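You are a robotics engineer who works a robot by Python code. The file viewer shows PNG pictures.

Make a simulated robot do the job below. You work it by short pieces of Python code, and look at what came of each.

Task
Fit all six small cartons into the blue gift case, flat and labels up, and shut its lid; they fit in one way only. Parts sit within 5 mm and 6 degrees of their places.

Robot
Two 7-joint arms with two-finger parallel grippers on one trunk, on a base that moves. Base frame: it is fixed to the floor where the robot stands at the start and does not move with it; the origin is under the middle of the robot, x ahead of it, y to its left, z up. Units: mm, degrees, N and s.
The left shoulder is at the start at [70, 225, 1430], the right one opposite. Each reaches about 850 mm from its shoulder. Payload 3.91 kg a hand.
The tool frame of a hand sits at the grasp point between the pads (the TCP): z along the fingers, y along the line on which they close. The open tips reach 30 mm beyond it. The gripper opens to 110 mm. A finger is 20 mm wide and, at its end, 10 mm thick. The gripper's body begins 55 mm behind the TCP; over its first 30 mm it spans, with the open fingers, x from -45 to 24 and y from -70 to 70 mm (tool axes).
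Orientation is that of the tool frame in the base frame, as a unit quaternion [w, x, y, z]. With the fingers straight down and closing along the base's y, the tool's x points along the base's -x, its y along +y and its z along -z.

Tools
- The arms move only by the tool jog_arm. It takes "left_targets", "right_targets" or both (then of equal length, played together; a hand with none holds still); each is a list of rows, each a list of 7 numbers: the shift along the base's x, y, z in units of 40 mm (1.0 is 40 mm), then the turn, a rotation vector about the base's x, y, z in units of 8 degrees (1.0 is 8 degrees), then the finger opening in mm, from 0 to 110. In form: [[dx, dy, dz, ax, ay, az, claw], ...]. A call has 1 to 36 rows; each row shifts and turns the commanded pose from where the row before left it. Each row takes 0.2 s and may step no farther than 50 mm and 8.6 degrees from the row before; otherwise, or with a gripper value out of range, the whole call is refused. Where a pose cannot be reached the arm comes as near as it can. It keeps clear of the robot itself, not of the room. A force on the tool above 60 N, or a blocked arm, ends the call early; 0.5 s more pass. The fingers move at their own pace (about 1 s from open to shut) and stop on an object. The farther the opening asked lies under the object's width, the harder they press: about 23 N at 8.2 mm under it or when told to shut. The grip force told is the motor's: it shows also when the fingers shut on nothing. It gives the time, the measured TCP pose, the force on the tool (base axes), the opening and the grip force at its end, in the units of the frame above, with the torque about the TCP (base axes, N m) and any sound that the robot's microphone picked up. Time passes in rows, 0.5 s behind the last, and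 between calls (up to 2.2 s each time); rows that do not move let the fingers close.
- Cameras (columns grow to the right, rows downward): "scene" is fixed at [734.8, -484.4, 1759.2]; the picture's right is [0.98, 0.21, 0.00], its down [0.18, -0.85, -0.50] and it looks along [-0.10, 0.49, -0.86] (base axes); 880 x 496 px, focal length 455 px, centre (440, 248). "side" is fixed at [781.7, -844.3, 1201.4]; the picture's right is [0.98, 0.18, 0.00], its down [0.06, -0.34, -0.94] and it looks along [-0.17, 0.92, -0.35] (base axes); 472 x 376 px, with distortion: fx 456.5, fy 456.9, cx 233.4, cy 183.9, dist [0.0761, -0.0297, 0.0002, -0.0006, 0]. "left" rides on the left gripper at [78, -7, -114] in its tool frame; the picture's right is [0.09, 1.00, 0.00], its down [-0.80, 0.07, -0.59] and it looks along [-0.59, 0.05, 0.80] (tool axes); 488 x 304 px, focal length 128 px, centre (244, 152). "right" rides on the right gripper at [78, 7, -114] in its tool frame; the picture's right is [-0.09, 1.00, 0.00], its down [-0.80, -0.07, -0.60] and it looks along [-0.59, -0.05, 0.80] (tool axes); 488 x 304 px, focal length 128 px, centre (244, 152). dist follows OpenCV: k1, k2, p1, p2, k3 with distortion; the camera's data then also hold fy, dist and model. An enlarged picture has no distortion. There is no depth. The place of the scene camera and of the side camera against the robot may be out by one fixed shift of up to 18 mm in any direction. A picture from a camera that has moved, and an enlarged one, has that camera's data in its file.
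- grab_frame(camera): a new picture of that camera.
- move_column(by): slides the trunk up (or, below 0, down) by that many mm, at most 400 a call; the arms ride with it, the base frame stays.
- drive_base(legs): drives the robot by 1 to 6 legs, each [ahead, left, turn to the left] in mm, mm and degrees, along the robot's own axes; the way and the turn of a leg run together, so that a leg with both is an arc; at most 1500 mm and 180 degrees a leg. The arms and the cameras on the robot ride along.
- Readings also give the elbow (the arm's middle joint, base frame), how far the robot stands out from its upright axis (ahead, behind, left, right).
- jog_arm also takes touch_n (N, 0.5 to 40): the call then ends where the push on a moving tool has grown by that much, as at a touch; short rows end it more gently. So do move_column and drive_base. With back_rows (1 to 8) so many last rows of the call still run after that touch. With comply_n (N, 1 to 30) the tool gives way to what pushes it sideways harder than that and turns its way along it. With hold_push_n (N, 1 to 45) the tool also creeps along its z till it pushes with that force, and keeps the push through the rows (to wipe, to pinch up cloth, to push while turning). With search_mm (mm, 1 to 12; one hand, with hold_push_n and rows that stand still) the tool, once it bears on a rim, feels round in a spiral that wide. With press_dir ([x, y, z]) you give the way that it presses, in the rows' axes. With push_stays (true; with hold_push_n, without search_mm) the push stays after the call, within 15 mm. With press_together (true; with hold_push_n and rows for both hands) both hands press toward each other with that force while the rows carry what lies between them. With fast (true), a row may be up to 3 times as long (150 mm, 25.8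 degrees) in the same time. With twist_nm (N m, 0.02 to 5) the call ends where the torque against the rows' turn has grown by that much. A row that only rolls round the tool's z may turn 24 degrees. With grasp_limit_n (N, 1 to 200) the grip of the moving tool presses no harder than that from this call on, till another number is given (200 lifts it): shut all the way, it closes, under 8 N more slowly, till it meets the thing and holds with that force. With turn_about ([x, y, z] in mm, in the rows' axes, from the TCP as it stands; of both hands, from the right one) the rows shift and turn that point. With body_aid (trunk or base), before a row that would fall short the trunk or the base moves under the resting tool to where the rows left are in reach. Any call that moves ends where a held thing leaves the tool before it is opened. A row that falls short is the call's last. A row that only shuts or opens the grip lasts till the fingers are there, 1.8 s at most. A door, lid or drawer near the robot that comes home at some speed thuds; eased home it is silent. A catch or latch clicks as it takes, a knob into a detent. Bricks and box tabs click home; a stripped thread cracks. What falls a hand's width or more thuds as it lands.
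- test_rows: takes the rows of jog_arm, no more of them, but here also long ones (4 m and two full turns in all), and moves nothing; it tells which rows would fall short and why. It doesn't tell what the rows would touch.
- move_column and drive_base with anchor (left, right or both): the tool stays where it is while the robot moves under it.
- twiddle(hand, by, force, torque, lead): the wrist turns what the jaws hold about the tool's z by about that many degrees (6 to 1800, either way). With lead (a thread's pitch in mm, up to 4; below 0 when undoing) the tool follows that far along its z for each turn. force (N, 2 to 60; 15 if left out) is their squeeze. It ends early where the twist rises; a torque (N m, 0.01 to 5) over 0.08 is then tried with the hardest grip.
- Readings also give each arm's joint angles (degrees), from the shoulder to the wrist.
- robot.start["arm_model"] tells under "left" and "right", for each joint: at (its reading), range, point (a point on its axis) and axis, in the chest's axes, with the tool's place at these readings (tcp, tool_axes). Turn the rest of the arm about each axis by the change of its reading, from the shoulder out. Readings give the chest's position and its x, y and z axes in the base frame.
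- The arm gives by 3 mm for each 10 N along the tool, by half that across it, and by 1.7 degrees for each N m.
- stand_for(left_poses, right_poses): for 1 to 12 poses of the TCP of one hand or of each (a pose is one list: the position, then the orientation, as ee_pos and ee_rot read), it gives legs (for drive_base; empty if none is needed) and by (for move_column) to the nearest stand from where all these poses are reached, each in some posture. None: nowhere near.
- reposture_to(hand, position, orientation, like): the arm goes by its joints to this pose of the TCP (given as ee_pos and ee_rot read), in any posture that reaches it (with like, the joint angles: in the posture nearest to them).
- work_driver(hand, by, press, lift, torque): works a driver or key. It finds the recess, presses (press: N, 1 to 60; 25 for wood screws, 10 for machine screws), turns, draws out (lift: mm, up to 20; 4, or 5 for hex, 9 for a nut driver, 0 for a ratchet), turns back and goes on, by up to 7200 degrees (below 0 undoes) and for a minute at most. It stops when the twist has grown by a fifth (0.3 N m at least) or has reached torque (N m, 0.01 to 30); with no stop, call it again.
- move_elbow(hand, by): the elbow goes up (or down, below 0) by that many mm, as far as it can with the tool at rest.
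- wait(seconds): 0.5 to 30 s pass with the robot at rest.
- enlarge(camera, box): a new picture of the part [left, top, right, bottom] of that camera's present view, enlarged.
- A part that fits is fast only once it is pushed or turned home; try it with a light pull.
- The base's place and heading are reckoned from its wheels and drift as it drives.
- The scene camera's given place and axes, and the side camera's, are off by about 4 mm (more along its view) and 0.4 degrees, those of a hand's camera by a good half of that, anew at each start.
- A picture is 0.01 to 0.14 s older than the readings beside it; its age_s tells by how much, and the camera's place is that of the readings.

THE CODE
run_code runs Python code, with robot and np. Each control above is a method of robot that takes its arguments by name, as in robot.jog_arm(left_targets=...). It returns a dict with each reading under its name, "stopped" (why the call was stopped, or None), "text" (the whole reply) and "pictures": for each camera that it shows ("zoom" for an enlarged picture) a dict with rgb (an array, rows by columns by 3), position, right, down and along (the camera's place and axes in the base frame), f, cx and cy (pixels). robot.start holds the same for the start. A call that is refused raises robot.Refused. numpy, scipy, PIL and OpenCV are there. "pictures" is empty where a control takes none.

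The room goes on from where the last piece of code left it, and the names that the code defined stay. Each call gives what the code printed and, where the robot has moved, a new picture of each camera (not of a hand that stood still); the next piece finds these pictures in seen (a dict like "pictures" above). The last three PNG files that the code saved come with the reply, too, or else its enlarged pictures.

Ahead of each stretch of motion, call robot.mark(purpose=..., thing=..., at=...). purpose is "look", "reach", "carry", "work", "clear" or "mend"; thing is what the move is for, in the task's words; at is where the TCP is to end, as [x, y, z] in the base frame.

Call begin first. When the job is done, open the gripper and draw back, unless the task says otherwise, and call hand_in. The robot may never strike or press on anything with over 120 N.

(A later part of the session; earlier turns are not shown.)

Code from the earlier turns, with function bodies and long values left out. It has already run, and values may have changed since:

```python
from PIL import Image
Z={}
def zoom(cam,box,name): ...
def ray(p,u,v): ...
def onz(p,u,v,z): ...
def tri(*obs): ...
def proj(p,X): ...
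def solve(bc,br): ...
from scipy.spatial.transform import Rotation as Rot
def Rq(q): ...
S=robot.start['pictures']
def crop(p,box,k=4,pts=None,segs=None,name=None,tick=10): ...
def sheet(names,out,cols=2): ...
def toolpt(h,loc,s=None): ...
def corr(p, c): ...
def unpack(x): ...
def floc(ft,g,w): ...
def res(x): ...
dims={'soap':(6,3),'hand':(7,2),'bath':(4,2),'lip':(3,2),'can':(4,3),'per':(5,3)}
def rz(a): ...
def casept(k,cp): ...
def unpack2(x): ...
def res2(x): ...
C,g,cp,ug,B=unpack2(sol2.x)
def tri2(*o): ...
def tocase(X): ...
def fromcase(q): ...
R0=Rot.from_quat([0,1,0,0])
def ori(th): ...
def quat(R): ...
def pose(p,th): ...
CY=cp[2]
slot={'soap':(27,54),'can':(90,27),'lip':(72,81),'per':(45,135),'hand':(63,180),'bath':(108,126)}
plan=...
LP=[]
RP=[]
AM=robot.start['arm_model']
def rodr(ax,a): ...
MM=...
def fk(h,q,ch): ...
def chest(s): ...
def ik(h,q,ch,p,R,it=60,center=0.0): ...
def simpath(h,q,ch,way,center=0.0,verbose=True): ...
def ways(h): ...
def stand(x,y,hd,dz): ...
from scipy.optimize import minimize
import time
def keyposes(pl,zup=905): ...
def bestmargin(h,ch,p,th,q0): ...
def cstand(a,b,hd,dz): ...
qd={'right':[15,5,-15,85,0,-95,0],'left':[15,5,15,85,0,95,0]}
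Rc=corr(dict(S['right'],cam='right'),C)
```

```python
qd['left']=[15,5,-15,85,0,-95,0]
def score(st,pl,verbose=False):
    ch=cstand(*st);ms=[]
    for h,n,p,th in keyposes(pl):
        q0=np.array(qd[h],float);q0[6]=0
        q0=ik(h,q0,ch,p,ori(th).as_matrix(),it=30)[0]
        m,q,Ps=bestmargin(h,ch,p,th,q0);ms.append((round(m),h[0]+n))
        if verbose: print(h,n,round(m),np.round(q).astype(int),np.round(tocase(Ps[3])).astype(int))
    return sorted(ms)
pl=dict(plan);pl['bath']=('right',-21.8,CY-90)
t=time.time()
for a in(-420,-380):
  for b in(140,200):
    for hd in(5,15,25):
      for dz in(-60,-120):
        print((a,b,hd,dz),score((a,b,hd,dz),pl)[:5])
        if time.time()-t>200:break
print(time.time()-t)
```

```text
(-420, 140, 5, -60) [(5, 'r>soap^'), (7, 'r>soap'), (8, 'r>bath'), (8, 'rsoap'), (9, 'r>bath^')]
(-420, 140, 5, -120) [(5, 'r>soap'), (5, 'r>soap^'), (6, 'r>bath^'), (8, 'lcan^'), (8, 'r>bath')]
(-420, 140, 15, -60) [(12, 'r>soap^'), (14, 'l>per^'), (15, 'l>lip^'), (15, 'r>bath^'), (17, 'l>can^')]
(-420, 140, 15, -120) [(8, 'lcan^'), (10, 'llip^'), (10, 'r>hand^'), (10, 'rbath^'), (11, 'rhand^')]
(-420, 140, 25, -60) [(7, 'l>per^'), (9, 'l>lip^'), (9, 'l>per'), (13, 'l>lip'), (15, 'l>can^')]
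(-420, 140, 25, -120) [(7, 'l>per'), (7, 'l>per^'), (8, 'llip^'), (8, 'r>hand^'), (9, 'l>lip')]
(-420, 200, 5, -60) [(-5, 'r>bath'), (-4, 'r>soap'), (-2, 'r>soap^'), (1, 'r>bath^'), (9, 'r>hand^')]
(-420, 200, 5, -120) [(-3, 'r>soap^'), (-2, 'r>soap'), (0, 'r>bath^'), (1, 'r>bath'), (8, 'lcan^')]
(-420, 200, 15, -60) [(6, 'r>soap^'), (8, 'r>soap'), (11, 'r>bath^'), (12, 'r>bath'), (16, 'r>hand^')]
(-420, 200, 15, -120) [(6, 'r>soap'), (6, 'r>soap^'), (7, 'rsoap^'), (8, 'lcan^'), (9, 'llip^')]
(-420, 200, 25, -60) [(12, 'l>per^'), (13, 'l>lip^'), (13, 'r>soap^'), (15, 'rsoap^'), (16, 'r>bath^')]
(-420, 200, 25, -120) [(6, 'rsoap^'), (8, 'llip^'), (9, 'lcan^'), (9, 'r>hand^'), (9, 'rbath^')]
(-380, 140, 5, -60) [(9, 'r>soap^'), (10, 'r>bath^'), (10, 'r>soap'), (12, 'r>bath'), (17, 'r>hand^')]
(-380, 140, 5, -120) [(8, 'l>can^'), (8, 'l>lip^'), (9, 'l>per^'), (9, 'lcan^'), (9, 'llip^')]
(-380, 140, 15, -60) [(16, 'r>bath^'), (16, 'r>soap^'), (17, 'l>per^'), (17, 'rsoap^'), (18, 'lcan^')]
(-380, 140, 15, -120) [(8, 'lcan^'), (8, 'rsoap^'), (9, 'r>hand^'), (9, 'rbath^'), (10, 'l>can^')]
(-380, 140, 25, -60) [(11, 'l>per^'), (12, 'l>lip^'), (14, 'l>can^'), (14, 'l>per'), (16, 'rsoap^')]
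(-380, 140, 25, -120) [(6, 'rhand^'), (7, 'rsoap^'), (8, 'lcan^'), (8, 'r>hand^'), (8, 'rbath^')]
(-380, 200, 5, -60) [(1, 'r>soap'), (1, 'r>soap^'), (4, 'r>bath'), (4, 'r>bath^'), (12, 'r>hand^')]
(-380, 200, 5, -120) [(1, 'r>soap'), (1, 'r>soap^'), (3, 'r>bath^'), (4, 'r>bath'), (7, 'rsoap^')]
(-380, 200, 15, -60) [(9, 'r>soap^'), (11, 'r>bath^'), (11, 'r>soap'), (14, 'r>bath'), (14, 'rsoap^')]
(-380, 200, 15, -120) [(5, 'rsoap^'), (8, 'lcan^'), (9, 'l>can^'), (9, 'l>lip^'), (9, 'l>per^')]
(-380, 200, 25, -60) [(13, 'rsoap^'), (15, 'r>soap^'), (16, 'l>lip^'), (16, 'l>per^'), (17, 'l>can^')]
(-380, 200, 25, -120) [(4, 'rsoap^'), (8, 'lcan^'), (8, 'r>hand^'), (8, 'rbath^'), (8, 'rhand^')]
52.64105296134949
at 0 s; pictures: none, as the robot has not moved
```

```python
for st in [(-370,150,19,0),(-350,160,19,0),(-385,165,19,-30),(-385,165,19,-50),(-370,165,19,-30),(-370,150,17,-30)]:
    print(st,score(st,pl)[:6])
print(score((-380,160,19,-40),pl,True)[:3])
```

```text
(-370, 150, 19, 0) [(20, 'l>per^'), (20, 'r>bath^'), (20, 'r>soap^'), (22, 'l>lip^'), (22, 'l>per'), (22, 'r>bath')]
(-350, 160, 19, 0) [(20, 'l>per^'), (20, 'r>bath^'), (20, 'r>soap^'), (22, 'r>bath'), (23, 'l>lip^'), (23, 'r>soap')]
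(-385, 165, 19, -30) [(15, 'r>soap^'), (16, 'l>per^'), (17, 'l>lip^'), (17, 'r>bath^'), (20, 'r>bath'), (20, 'rsoap^')]
(-385, 165, 19, -50) [(15, 'r>soap^'), (16, 'l>per^'), (16, 'r>bath^'), (17, 'l>lip^'), (17, 'rsoap^'), (18, 'l>can^')]
(-370, 165, 19, -30) [(16, 'r>soap^'), (17, 'l>per^'), (18, 'l>lip^'), (18, 'r>bath^'), (19, 'l>can^'), (19, 'rsoap^')]
(-370, 150, 17, -30) [(16, 'r>soap^'), (17, 'l>per^'), (18, 'r>bath^'), (19, 'l>lip^'), (20, 'l>can^'), (20, 'r>bath')]
right hand 33 [-28  10   4 109 -51 -76 -26] [-392  443 1120]
right hand^ 22 [-35  -1   2 122  -4 -87 -76] [-434  389 1133]
right >hand 27 [ 11   4 -20  76 -57 -81  83] [-200  376 1099]
right >hand^ 21 [  3   0 -24  91  13 -94  20] [-248  359 1091]
right soap 34 [ 13  17  51  59   0 -81 -86] [-187  463 1118]
right soap^ 18 [ 14  16  57  75 -25 -97 -66] [-188  460 1116]
right >soap 20 [ 28  -3 -46  59 -64 -70  23] [-134  324 1131]
right >soap^ 16 [  9  -7 -37  81   0 -92 -44] [-223  314 1100]
right bath 31 [  6   8   7  78 -53 -81  86] [-223  408 1096]
right bath^ 21 [  1   0   5  93   0 -94  35] [-256  371 1090]
right >bath 20 [ 19  -3 -23  64 -31 -81 152] [-169  332 1113]
right >bath^ 17 [ 15  -6 -19  75 -23 -91 142] [-189  321 1107]
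left per 31 [ 23   8  -4  58 -41 -77  19] [-217 -130 1123]
left per^ 27 [ 23   4   6  66 -57 -88  29] [-213 -115 1122]
left >per 21 [ 27  -2 -44  60 -63 -71   4] [-194  -70 1129]
left >per^ 16 [  9  -7 -36  81   0 -92 -62] [-273  -35 1100]
left can 29 [ -1   6  -3  86 -55 -82 -11] [-331 -107 1091]
left can^ 21 [ -7   1  -7 101  -1 -94 -61] [-362  -72 1089]
left >can 26 [ 25   3 -27  60 -58 -74  72] [-205 -100 1124]
left >can^ 18 [ 12  -5 -22  80   5 -92   9] [-261  -53 1101]
left lip 29 [-18   6   8 101 -55 -80 -62] [-421  -96 1100]
left lip^ 24 [ -24    1   -1  115   13  -91 -122] [-447  -61 1107]
left >lip 24 [ 26   1 -35  60 -60 -73  -7] [-199  -86 1126]
left >lip^ 17 [ 11  -6 -28  80  -1 -92 -69] [-266  -44 1100]
[(16, 'l>per^'), (16, 'r>soap^'), (17, 'l>lip^')]
at 0 s; pictures: none, as the robot has not moved
```

```python
ST=(-365,150,19,0)
Xs=fromcase([ST[0],ST[1],0]);print(Xs)
tgt=fromcase([95,-112,955]);rel=rz(-19)@(tgt-Xs);print(tgt,rel)
ch0=chest(robot.start)
q1,e,Ps=ik('left',[15,3,0,80,0,-95,-20],ch0,rel,ori(-22).as_matrix());print(q1,e,Ps[3])
q0=np.array(robot.start['left_joint angles'])
for t in np.linspace(0,1,7):
    p,R,Ps,_=fk('left',q0+(q1-q0)*t,ch0);print(np.round(p),R[:,2],'elbow b',round(tocase(Ps[3])[1]),'tcp case',np.round(tocase(p)))
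print('left');simpath('left',q1,cstand(*ST),ways('left'),center=0.0)
print('right');_=simpath('right',robot.start['right_joint angles'],cstand(*ST),ways('right'),center=0.0)
```

```text
[278.82 162.82   0.  ]
[681.98 505.9  955.  ] [492.89 193.13 955.  ]
[  8.53  -0.61  -4.38  86.11   0.53 -94.66 -18.11] 1.3787159775561643e-08 [ 133.54  220.31 1135.74]
[ 518.  320. 1120.] [ 0.  0. -1.] elbow b -136 tcp case [-101.   40. 1120.]
[ 592.  204. 1109.] [ 0.31 -0.12 -0.94] elbow b -99 tcp case [ -50.  168. 1109.]
[ 638.  107. 1125.] [ 0.54 -0.23 -0.81] elbow b -62 tcp case [ -23.  272. 1125.]
[ 663.   67. 1142.] [ 0.69 -0.21 -0.7 ] elbow b -27 tcp case [  -5.  315. 1142.]
[ 663.   92. 1122.] [ 0.68 -0.06 -0.73] elbow b 6 tcp case [  -1.  291. 1122.]
[ 612.  149. 1050.] [ 0.45  0.07 -0.89] elbow b 37 tcp case [ -40.  226. 1050.]
[493. 193. 955.] [-0. -0. -1.] elbow b 66 tcp case [-149.  160.  955.]
left
   per^    err 0.0/0.0 [ 13   0  -1  79  -1 -93 -20] elbow(case) [-240  -94 1142] bmin -94 j5 [  43 -129 1136]
   per     err 0.0/0.0 [ 17   0  -1  59   0 -76 -20] elbow(case) [-223  -96 1148] bmin -96 j5 [  45 -130 1058]
   per^    err 0.0/0.0 [ 13   0  -1  79  -1 -93 -20] elbow(case) [-240  -94 1142] bmin -95 j5 [  43 -129 1136]
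   >per^   err 0.0/0.0 [  8  -7 -33  82 -23 -94 -41] elbow(case) [-263  -43 1139] bmin -88 j5 [  -4   79 1135]
   >per    err 0.0/0.0 [ 14  -5 -39  63 -20 -76 -40] elbow(case) [-239  -56 1144] bmin -56 j5 [  -2   79 1061]
   >per^   err 0.0/0.0 [  8  -7 -33  82 -25 -94 -40] elbow(case) [-262  -43 1139] bmin -55 j5 [  -3   78 1135]
   can^    err 0.0/0.0 [-10  -2  -2 104 -23 -95 -44] elbow(case) [-358  -69 1130] bmin -72 j5 [ -74 -102 1133]
   can     err 0.0/0.0 [ -7   5  -8  86 -20 -78 -40] elbow(case) [-346 -104 1130] bmin -104 j5 [ -71 -106 1055]
   can^    err 0.0/0.0 [-10  -2  -2 104 -24 -95 -43] elbow(case) [-357  -68 1130] bmin -94 j5 [ -73 -103 1133]
   >can^   err 0.0/0.0 [ 10  -4 -24  83   8 -94   8] elbow(case) [-258  -65 1138] bmin -77 j5 [  16   16 1135]
   >can    err 0.0/0.0 [ 11  -6 -22  64   7 -77   8] elbow(case) [-247  -54 1142] bmin -61 j5 [  18   17 1060]
   >can^   err 0.0/0.0 [ 10  -4 -24  83   8 -94   8] elbow(case) [-258  -65 1138] bmin -65 j5 [  16   16 1135]
   lip^    err 0.0/0.0 [-24  -8  14 116 -45 -92 -82] elbow(case) [-423  -31 1149] bmin -78 j5 [-163 -149 1137]
   lip     err 0.0/0.0 [-21  11  -1  98 -36 -73 -71] elbow(case) [-424 -127 1148] bmin -127 j5 [-154 -159 1061]
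   lip^    err 0.0/0.0 [-22  -9  16 116 -51 -93 -78] elbow(case) [-417  -27 1148] bmin -101 j5 [-161 -153 1136]
   >lip^   err 0.0/0.0 [ 10  -6 -23  81 -31 -94 -43] elbow(case) [-254  -52 1140] bmin -63 j5 [  21   27 1135]
   >lip    err 0.0/0.0 [ 16  -2 -32  62 -26 -75 -42] elbow(case) [-230  -74 1146] bmin -74 j5 [  24   27 1062]
   >lip^   err 0.0/0.0 [ 10  -7 -23  81 -33 -94 -42] elbow(case) [-253  -51 1140] bmin -70 j5 [  22   25 1135]
right
   hand^   err 0.0/0.0 [-32 -10  18 122 -54 -88 -43] elbow(case) [-412  339 1169] bmin 324 j5 [-134  399 1143]
   hand    err 0.0/0.0 [-30  17  -2 104 -38 -68 -31] elbow(case) [-379  465 1171] bmin 392 j5 [-119  405 1067]
   hand^   err 0.0/0.0 [-31 -11  20 122 -62 -89 -38] elbow(case) [-405  333 1166] bmin 333 j5 [-129  404 1142]
   >hand^  err 0.0/0.0 [ -1  -1 -17  96 -15 -95  40] elbow(case) [-253  350 1129] bmin 341 j5 [   6  228 1133]
   >hand   err 0.0/0.0 [  2   2 -21  78 -13 -79  42] elbow(case) [-235  361 1130] bmin 356 j5 [   8  229 1057]
   >hand^  err 0.0/0.0 [ -1  -1 -17  96 -15 -95  40] elbow(case) [-253  350 1129] bmin 350 j5 [   6  228 1133]
   soap^   err 0.0/0.0 [ 12  21  59  66 -47 -89 -47] elbow(case) [-182  474 1163] bmin 341 j5 [ -11  702 1141]
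   soap    err 0.0/0.0 [  9  28  44  44 -35 -67 -50] elbow(case) [-186  507 1177] bmin 486 j5 [  -5  699 1068]
   soap^   err 0.0/0.0 [ 12  21  59  65 -50 -89 -44] elbow(case) [-182  477 1164] bmin 477 j5 [ -11  705 1141]
   >soap^  err 0.0/0.0 [ 10  -9 -27  79 -54 -94   0] elbow(case) [-204  297 1142] bmin 297 j5 [  27  129 1134]
   >soap   err 0.0/0.0 [ 19  -1 -44  61 -42 -72   2] elbow(case) [-156  325 1151] bmin 313 j5 [  29  125 1066]
   >soap^  err 0.0/0.0 [ 11  -9 -26  78 -58 -94   4] elbow(case) [-200  295 1143] bmin 295 j5 [  32  129 1134]
   bath^   err 0.0/0.0 [ -1  -2  12  97 -20 -95  49] elbow(case) [-253  354 1129] bmin 303 j5 [  32  374 1133]
   bath    err 0.0/0.0 [  0   4   6  78 -17 -78  51] elbow(case) [-241  380 1130] bmin 364 j5 [  34  376 1054]
   bath^   err 0.0/0.0 [ -1  -2  12  97 -21 -95  50] elbow(case) [-252  353 1129] bmin 353 j5 [  33  375 1133]
   >bath^  err 0.0/0.0 [ 11  -5 -27  81  14 -93 111] elbow(case) [-195  318 1140] bmin 318 j5 [  38  153 1136]
   >bath   err 0.0/0.0 [ 13  -8 -22  62  12 -77 110] elbow(case) [-189  300 1145] bmin 300 j5 [  40  151 1060]
   >bath^  err 0.0/0.0 [ 11  -5 -27  81  15 -93 111] elbow(case) [-195  318 1140] bmin 307 j5 [  38  152 1136]
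at 0 s; pictures: none, as the robot has not moved
```

```python
robot.mark(purpose='reach',thing='perfume carton',at=[float(a) for a in rel])
r=robot.reposture_to(hand='left',position=[float(a) for a in rel],orientation=[float(a) for a in quat(ori(-22))],like=[float(a) for a in q1])
print(r['text']);last=r
```

```text
time: 4.2
left_ee_pos: [492.5, 191.9, 955.9]
left_ee_rot: [0.001, 0.19, 0.982, 0.0]
left_ft_force: [0.1, 0.3, -0.6]
left_moment: [0.0, 0.02, 0.01]
left_gripper_width: 110.0
left_grasp_force: 0.1
left_joint angles: [7.7, -0.8, -3.2, 87.2, -5.2, -94.7, -13.4]
left_elbow: [130.2, 218.8, 1136.0]
right_ee_pos: [476.4, -88.3, 1017.1]
right_ee_rot: [0.0, 0.001, 1.0, -0.001]
right_ft_force: [0.7, -0.5, 0.1]
right_moment: [0.07, 0.01, 0.0]
right_gripper_width: 109.9
right_grasp_force: 0.0
right_joint angles: [8.9, -6.0, -13.4, 94.1, -15.1, -104.5, 28.8]
right_elbow: [135.1, -188.6, 1136.2]
trunk travel left (down, up): [-925.0, 15.0]
robot x, y, heading: [0.4, -3.0, 0.0]
stands out: [541.0, 265.0, 281.0, 285.0]
chest position: [3.9, -0.7, 1430.8]
chest axes: [[1.0, 0.0, -0.0033], [0.0, 1.0, -0.0002], [0.0033, 0.0002, 1.0]]
at 4 s; pictures: scene, left, side
```

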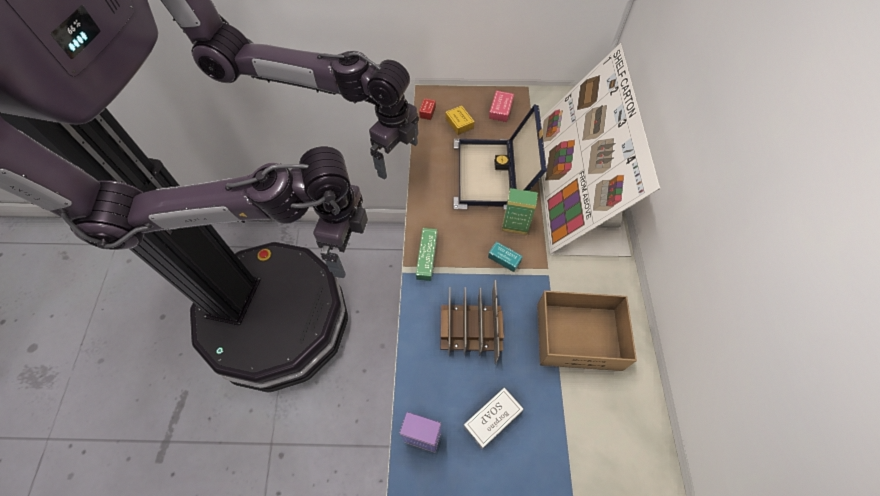

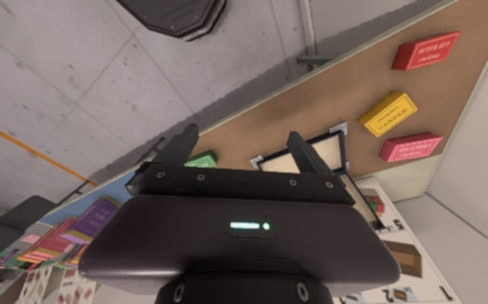

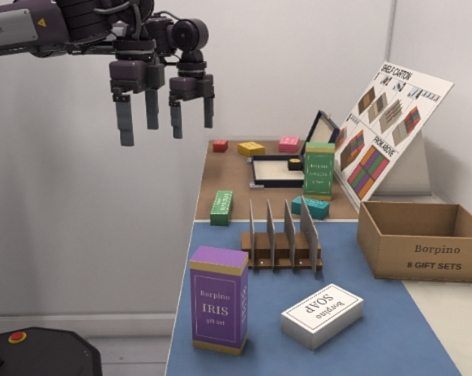

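```python
def zoom(cam,box,name,save=True):
    r=robot.enlarge(camera=cam,box=[int(round(a)) for a in box])
    p=r['pictures']['zoom'];p['cam']=cam;p['st']=last;Z[name]=p
    if save: Image.fromarray(p['rgb']).save(name+'.png')
    return p
zoom('left',[355,85,455,170],'l2_top',False);zoom('left',[380,25,470,80],'l2_lip',False)
zoom('scene',[320,105,466,188],'s2_lf',False);zoom('side',[155,80,234,143],'d2_lf',False)
def boxsegs(c,yaw,L,Wd,H=26):
    P=[np.array(c)+rz(yaw)@np.array([sx*L/2,sy*Wd/2,0]) for sx,sy in((1,1),(1,-1),(-1,-1),(-1,1))]
    return [(P[i],P[(i+1)%4]) for i in range(4)]+[(P[i],P[i]-[0,0,H]) for i in range(4)]
SZ={n:(dims[n][0]*18-1.9,dims[n][1]*18-1.9) for n in dims}
def ov(n,segs=(),pts=(),k=2,box=None,Cc=None):
    q=corr(Z[n],Cc or C);h,w=q['rgb'].shape[:2]
    return crop(q,box or [0,0,w,h],k,pts=[proj(q,X) for X in pts],segs=[(proj(q,a),proj(q,b)) for a,b in segs],tick=20 if k<3 else 10)
sg=sum([boxsegs([B[n][0],B[n][1],827.1],B[n][2],*SZ[n]) for n in('can','per','lip')],[])
fp=[toolpt('left',floc(ft,g,110),last) for ft in [('pad',1,1),('pad',-1,1),('pad',1,-1),('pad',-1,-1),('scr',0,-1),('scr',1,-1)]]
sheet([ov('l2_top',sg),ov('l2_lip',sg)],'sheet1',1)
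sheet([ov('s2_lf',pts=fp,box=[260,100,660,496]),ov('d2_lf',pts=fp)],'sheet2',2)
```

```text
at 4 s; pictures: sheet1.png, sheet2.png
```

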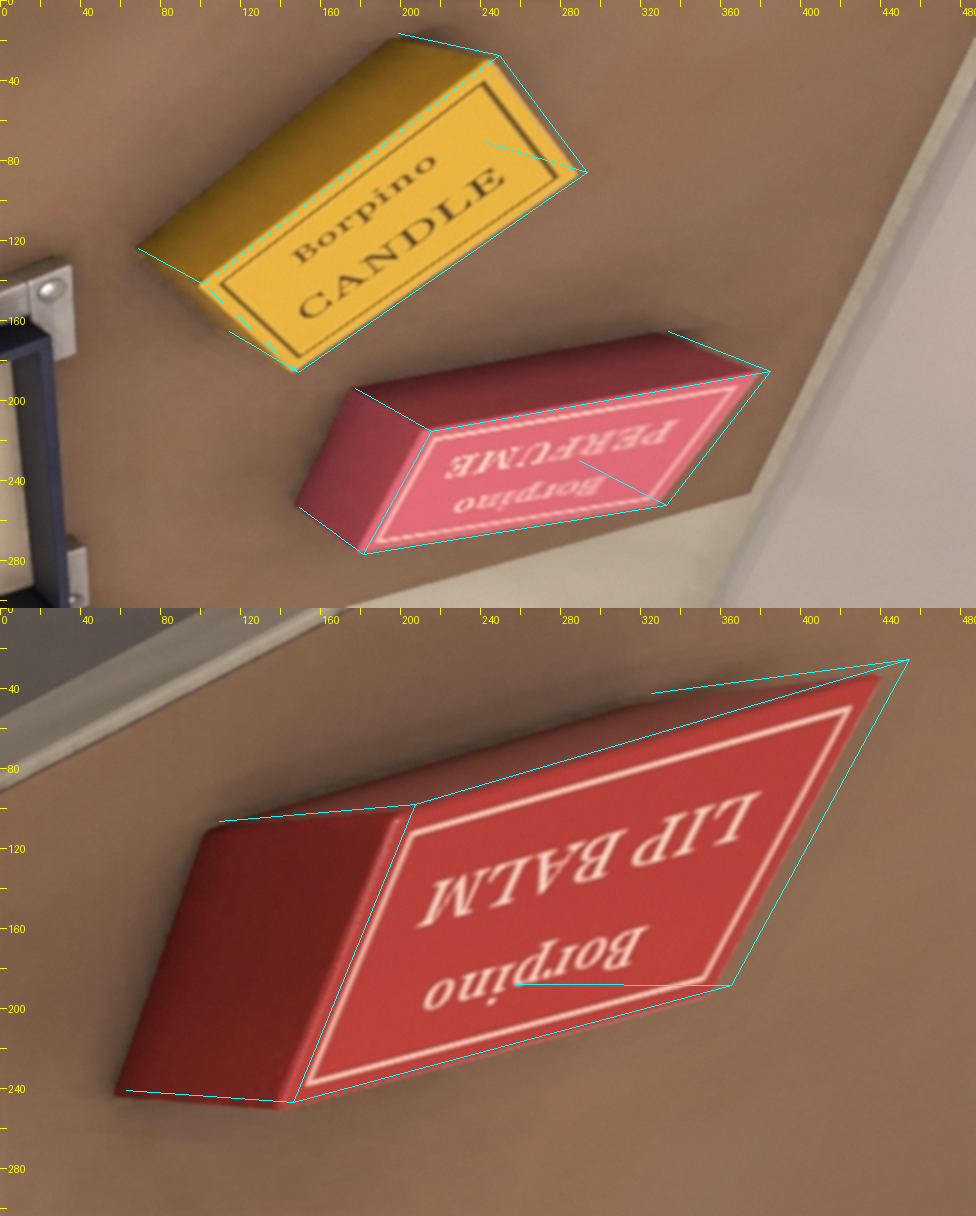

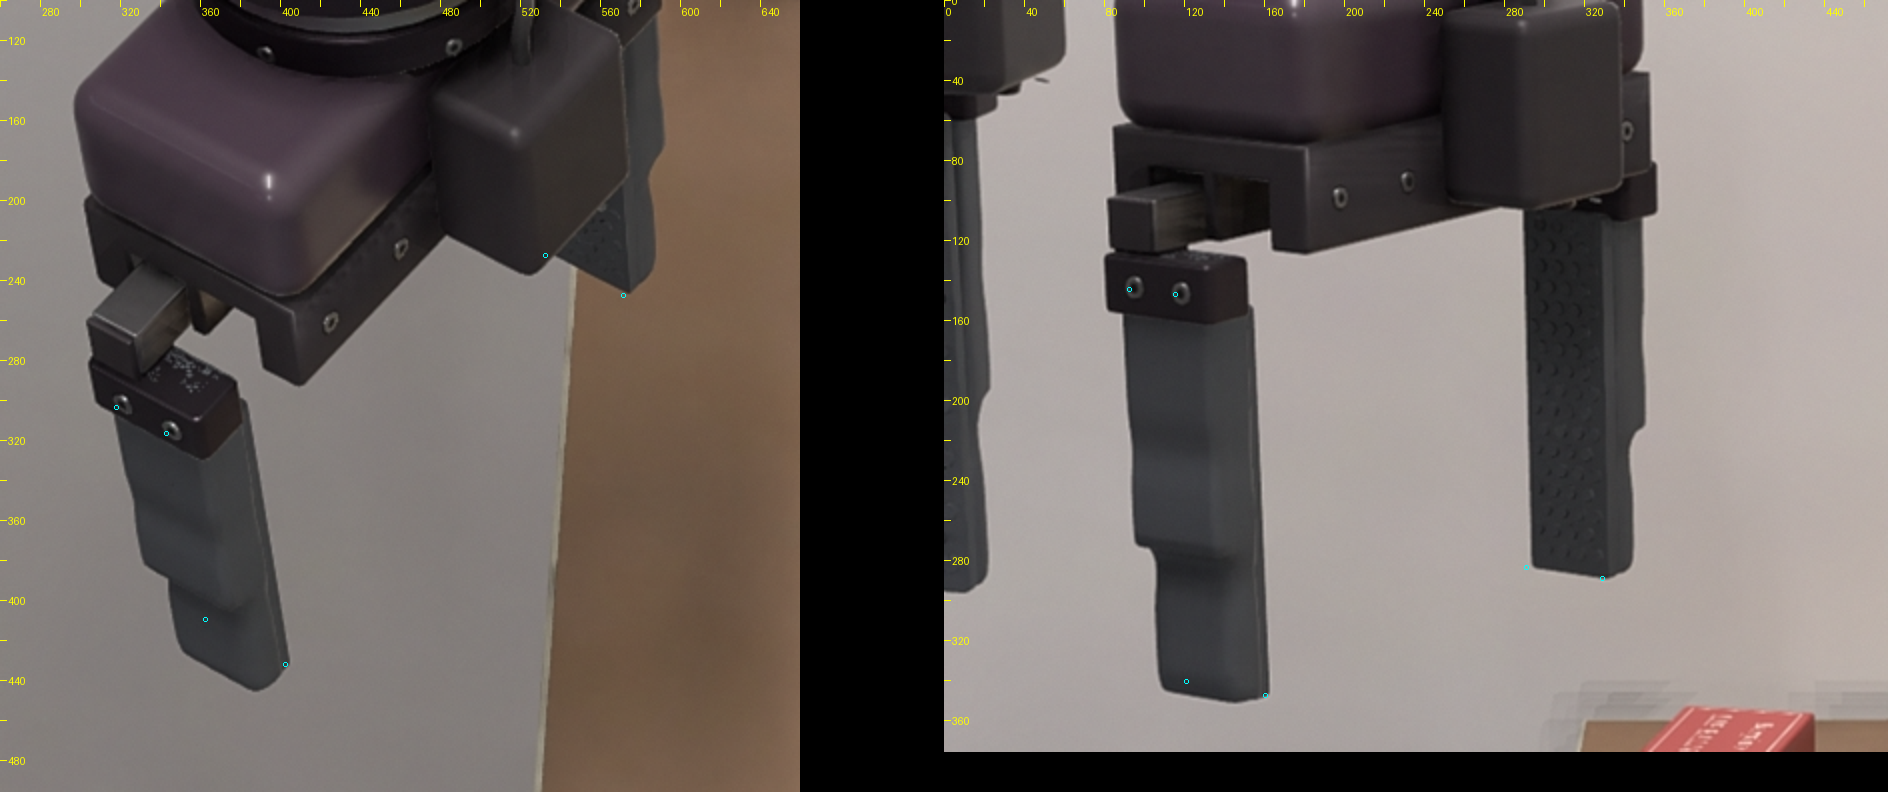

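```python
robot.mark(purpose='reach',thing='cartons and gift case',at=[float(a) for a in tgt])
r=robot.drive_base(legs=[[302,118,19]])
print(r['text']);last=r
print(tocase(r['left_ee_pos']),tocase(r['right_ee_pos']))
```

```text
time: 7.3
left_ee_pos: [683.0, 505.6, 955.2]
left_ee_rot: [0.001, 0.028, 1.0, 0.0]
left_ft_force: [0.2, -0.4, -0.7]
left_moment: [0.01, 0.01, -0.01]
left_gripper_width: 110.0
left_grasp_force: 0.2
left_joint angles: [7.7, -0.8, -3.2, 87.3, -5.3, -94.7, -13.2]
left_elbow: [326.7, 414.6, 1135.7]
right_ee_pos: [756.5, 234.1, 1014.5]
right_ee_rot: [-0.001, -0.162, 0.987, -0.001]
right_ft_force: [0.5, -0.6, -0.9]
right_moment: [0.02, 0.02, 0.02]
right_gripper_width: 109.9
right_grasp_force: 0.0
right_joint angles: [8.8, -6.0, -13.4, 94.1, -15.1, -104.5, 28.8]
right_elbow: [462.5, 27.2, 1139.8]
trunk travel left (down, up): [-926.0, 14.0]
robot x, y, heading: [276.3, 161.7, 18.8]
stands out: [541.0, 265.0, 282.0, 285.0]
chest position: [283.0, 166.0, 1429.7]
chest axes: [[0.9471, 0.3209, -0.0038], [-0.321, 0.9471, -0.0005], [0.0034, 0.0017, 1.0]]
[  95.95 -111.52  955.2 ] [ 117.6   168.92 1014.5 ]
at 7 s; pictures: scene, right, left, side
```

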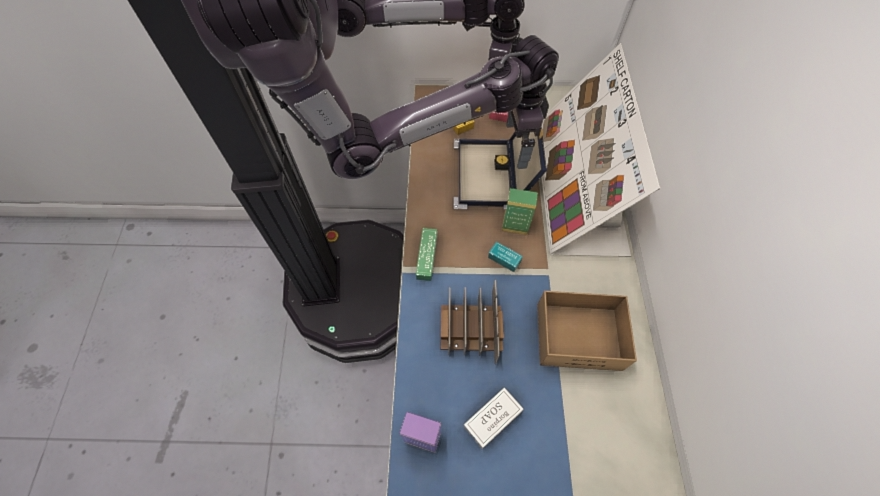

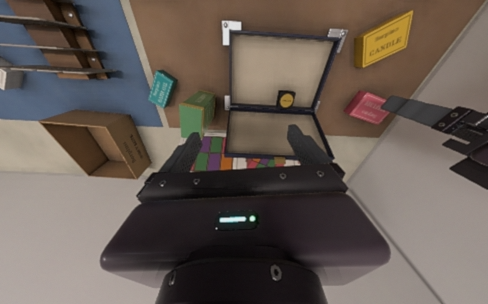

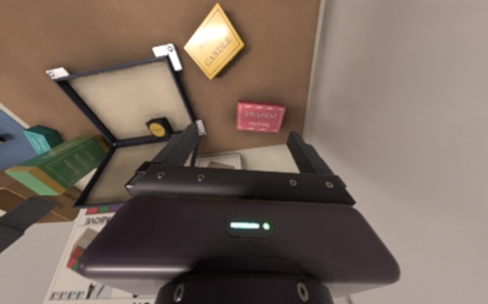

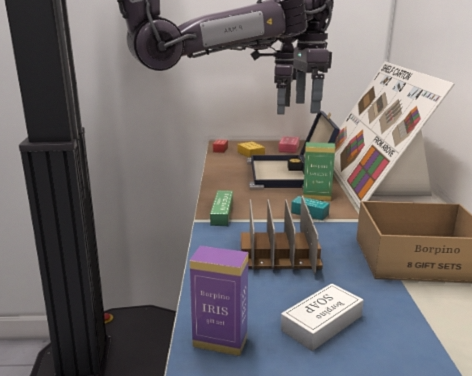

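```python
zoom('right',[205,10,365,120],'r3_case',False);zoom('left',[40,35,215,150],'l3_case',False)
zoom('left',[215,90,305,145],'l3_per',False);zoom('left',[150,0,280,82],'l3_can',False);zoom('right',[135,60,225,140],'r3_bath',False)
zoom('scene',[455,95,601,178],'s3_f',False);zoom('side',[262,58,341,121],'d3_f',False)
def casesegs(cp):
    S_=[]
    for t in 'oif':
        P=[casept(t+k,cp) for k in('FL','FR','BR','BL')];S_+=[(P[i],P[(i+1)%4]) for i in range(4)]
    P=[casept('t'+k,cp) for k in('FL','FR','BR','BL')];S_+=[(P[i],P[(i+1)%4]) for i in range(4)]
    return S_
sg=sum([boxsegs([B[n][0],B[n][1],827.1],B[n][2],*SZ[n]) for n in B],[])+casesegs(cp)
sheet([ov(n,sg) for n in('r3_case','l3_case','l3_per','l3_can')],'sheet1',2)
fp=[toolpt(h,floc(ft,g,110),last) for h in('left','right') for ft in [('pad',1,1),('pad',-1,1),('pad',1,-1),('pad',-1,-1),('scr',0,-1),('scr',1,-1)]]
sheet([ov('s3_f',pts=fp,box=[260,100,660,496]),ov('d3_f',pts=fp)],'sheet2',2)
```

```text
at 7 s; pictures: sheet1.png, sheet2.png
```

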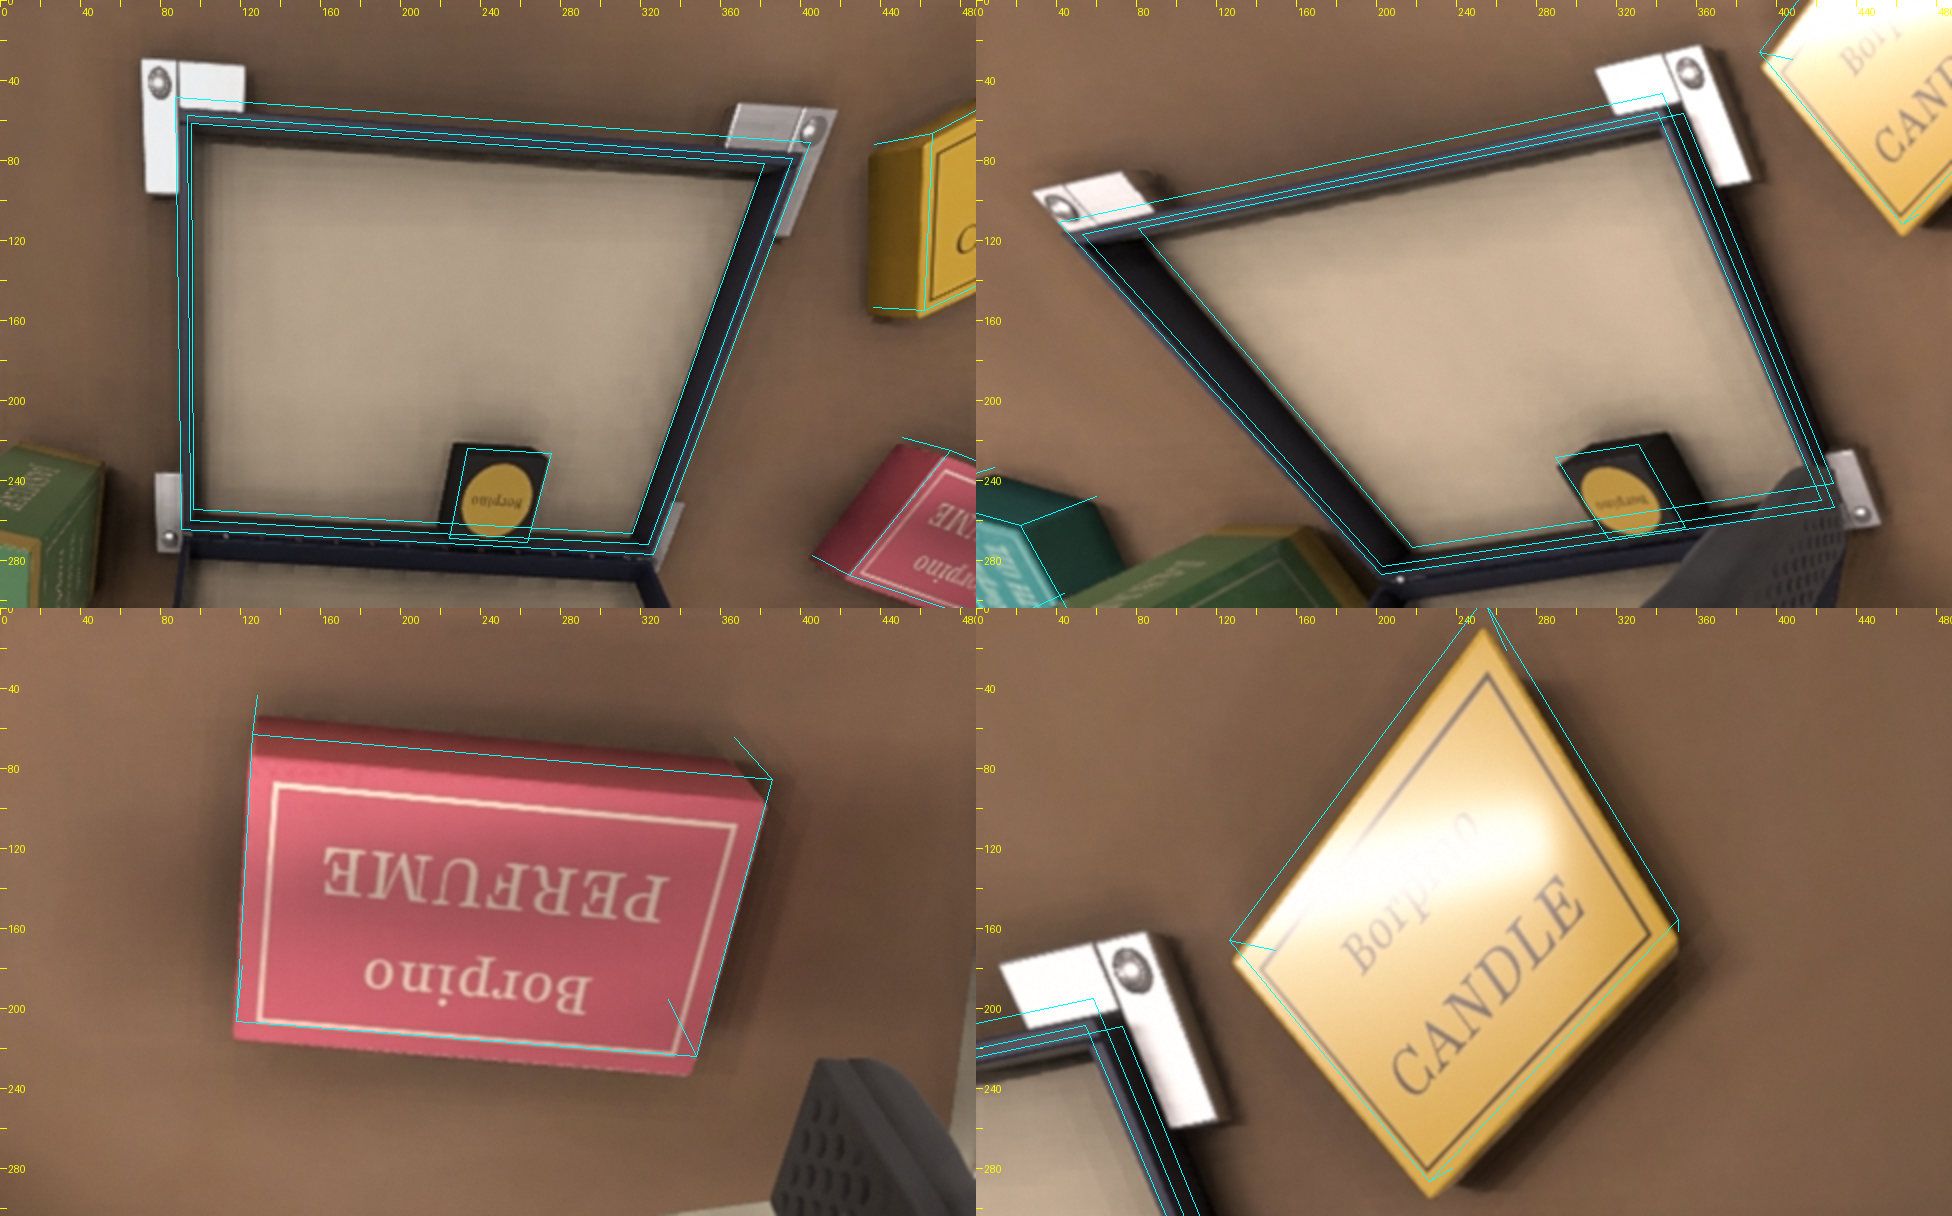

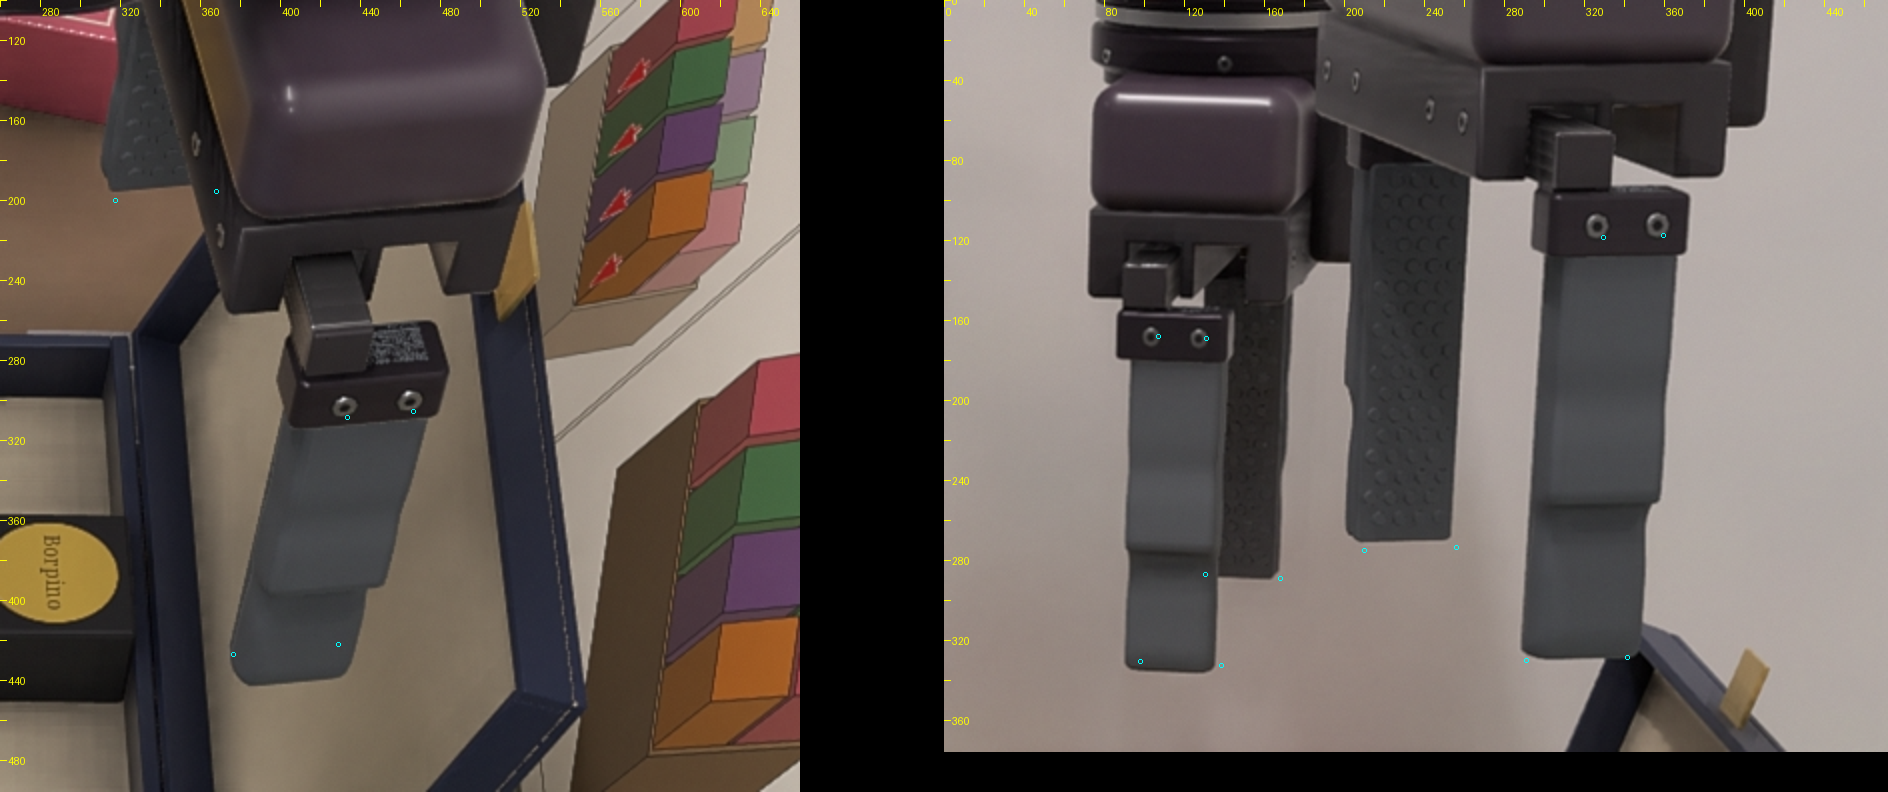

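```python
from scipy.ndimage import map_coordinates, gaussian_filter, gaussian_filter1d
def rect(n,pic,k=8,m=4):
    q=corr(Z[pic],C);L,Wd=SZ[n]
    xs=np.arange(-L/2-m,L/2+m,1/k);ys=np.arange(-Wd/2-m,Wd/2+m,1/k)
    X,Y=np.meshgrid(xs,ys);P=np.c_[X.ravel(),Y.ravel(),np.zeros(X.size)]@rz(B[n][2]).T+[B[n][0],B[n][1],827.1]
    uv=proj(q,P)-0.5
    im=np.stack([map_coordinates(q['rgb'][...,c].astype(float),[uv[:,1],uv[:,0]],order=1).reshape(X.shape) for c in range(3)],-1)
    return xs,ys,im
LB={}
for n,pic in dict(soap='s_soap',hand='s_mid',bath='s_mid',lip='s_top',can='s_top',per='s_top').items():
    xs,ys,im=rect(n,pic);gr=im.mean(-1);s=-1 if n in('soap','can') else 1
    L,Wd=SZ[n];o=[]
    for cs,prof,h in((xs,np.median(gr[np.abs(ys)<Wd/2-6],0),L/2),(ys,np.median(gr[:,np.abs(xs)<L/2-6],1),Wd/2)):
        rid=-s*gaussian_filter1d(prof,3,order=2)
        pk=[]
        for sg_ in(-1,1):
            m_=(sg_*cs>h-6)&(sg_*cs<h-1.3);i=np.where(m_)[0][np.argmax(rid[m_])]
            pk.append(cs[i]+(rid[i-1]-rid[i+1])/(2*(rid[i-1]-2*rid[i]+rid[i+1]))/8)
        o.append(pk)
    o=np.array(o);LB[n]=(o[:,1]-o[:,0])/2;print(n,o.mean(1),LB[n],np.array([L,Wd])/2-LB[n])
```

```text
soap [0.15 0.21] [47.62 21.82] [5.43 4.23]
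hand [-0.85 -0.03] [56.65 14.38] [5.4  2.67]
bath [ 0.07 -0.01] [31.7  14.36] [3.35 2.69]
lip [0.32 0.41] [23.56 14.38] [2.49 2.67]
can [ 0.52 -0.41] [31.5  21.77] [3.55 4.28]
per [ 0.28 -0.02] [39.51 21.8 ] [4.54 4.25]
at 7 s; pictures: none, as the robot has not moved
```

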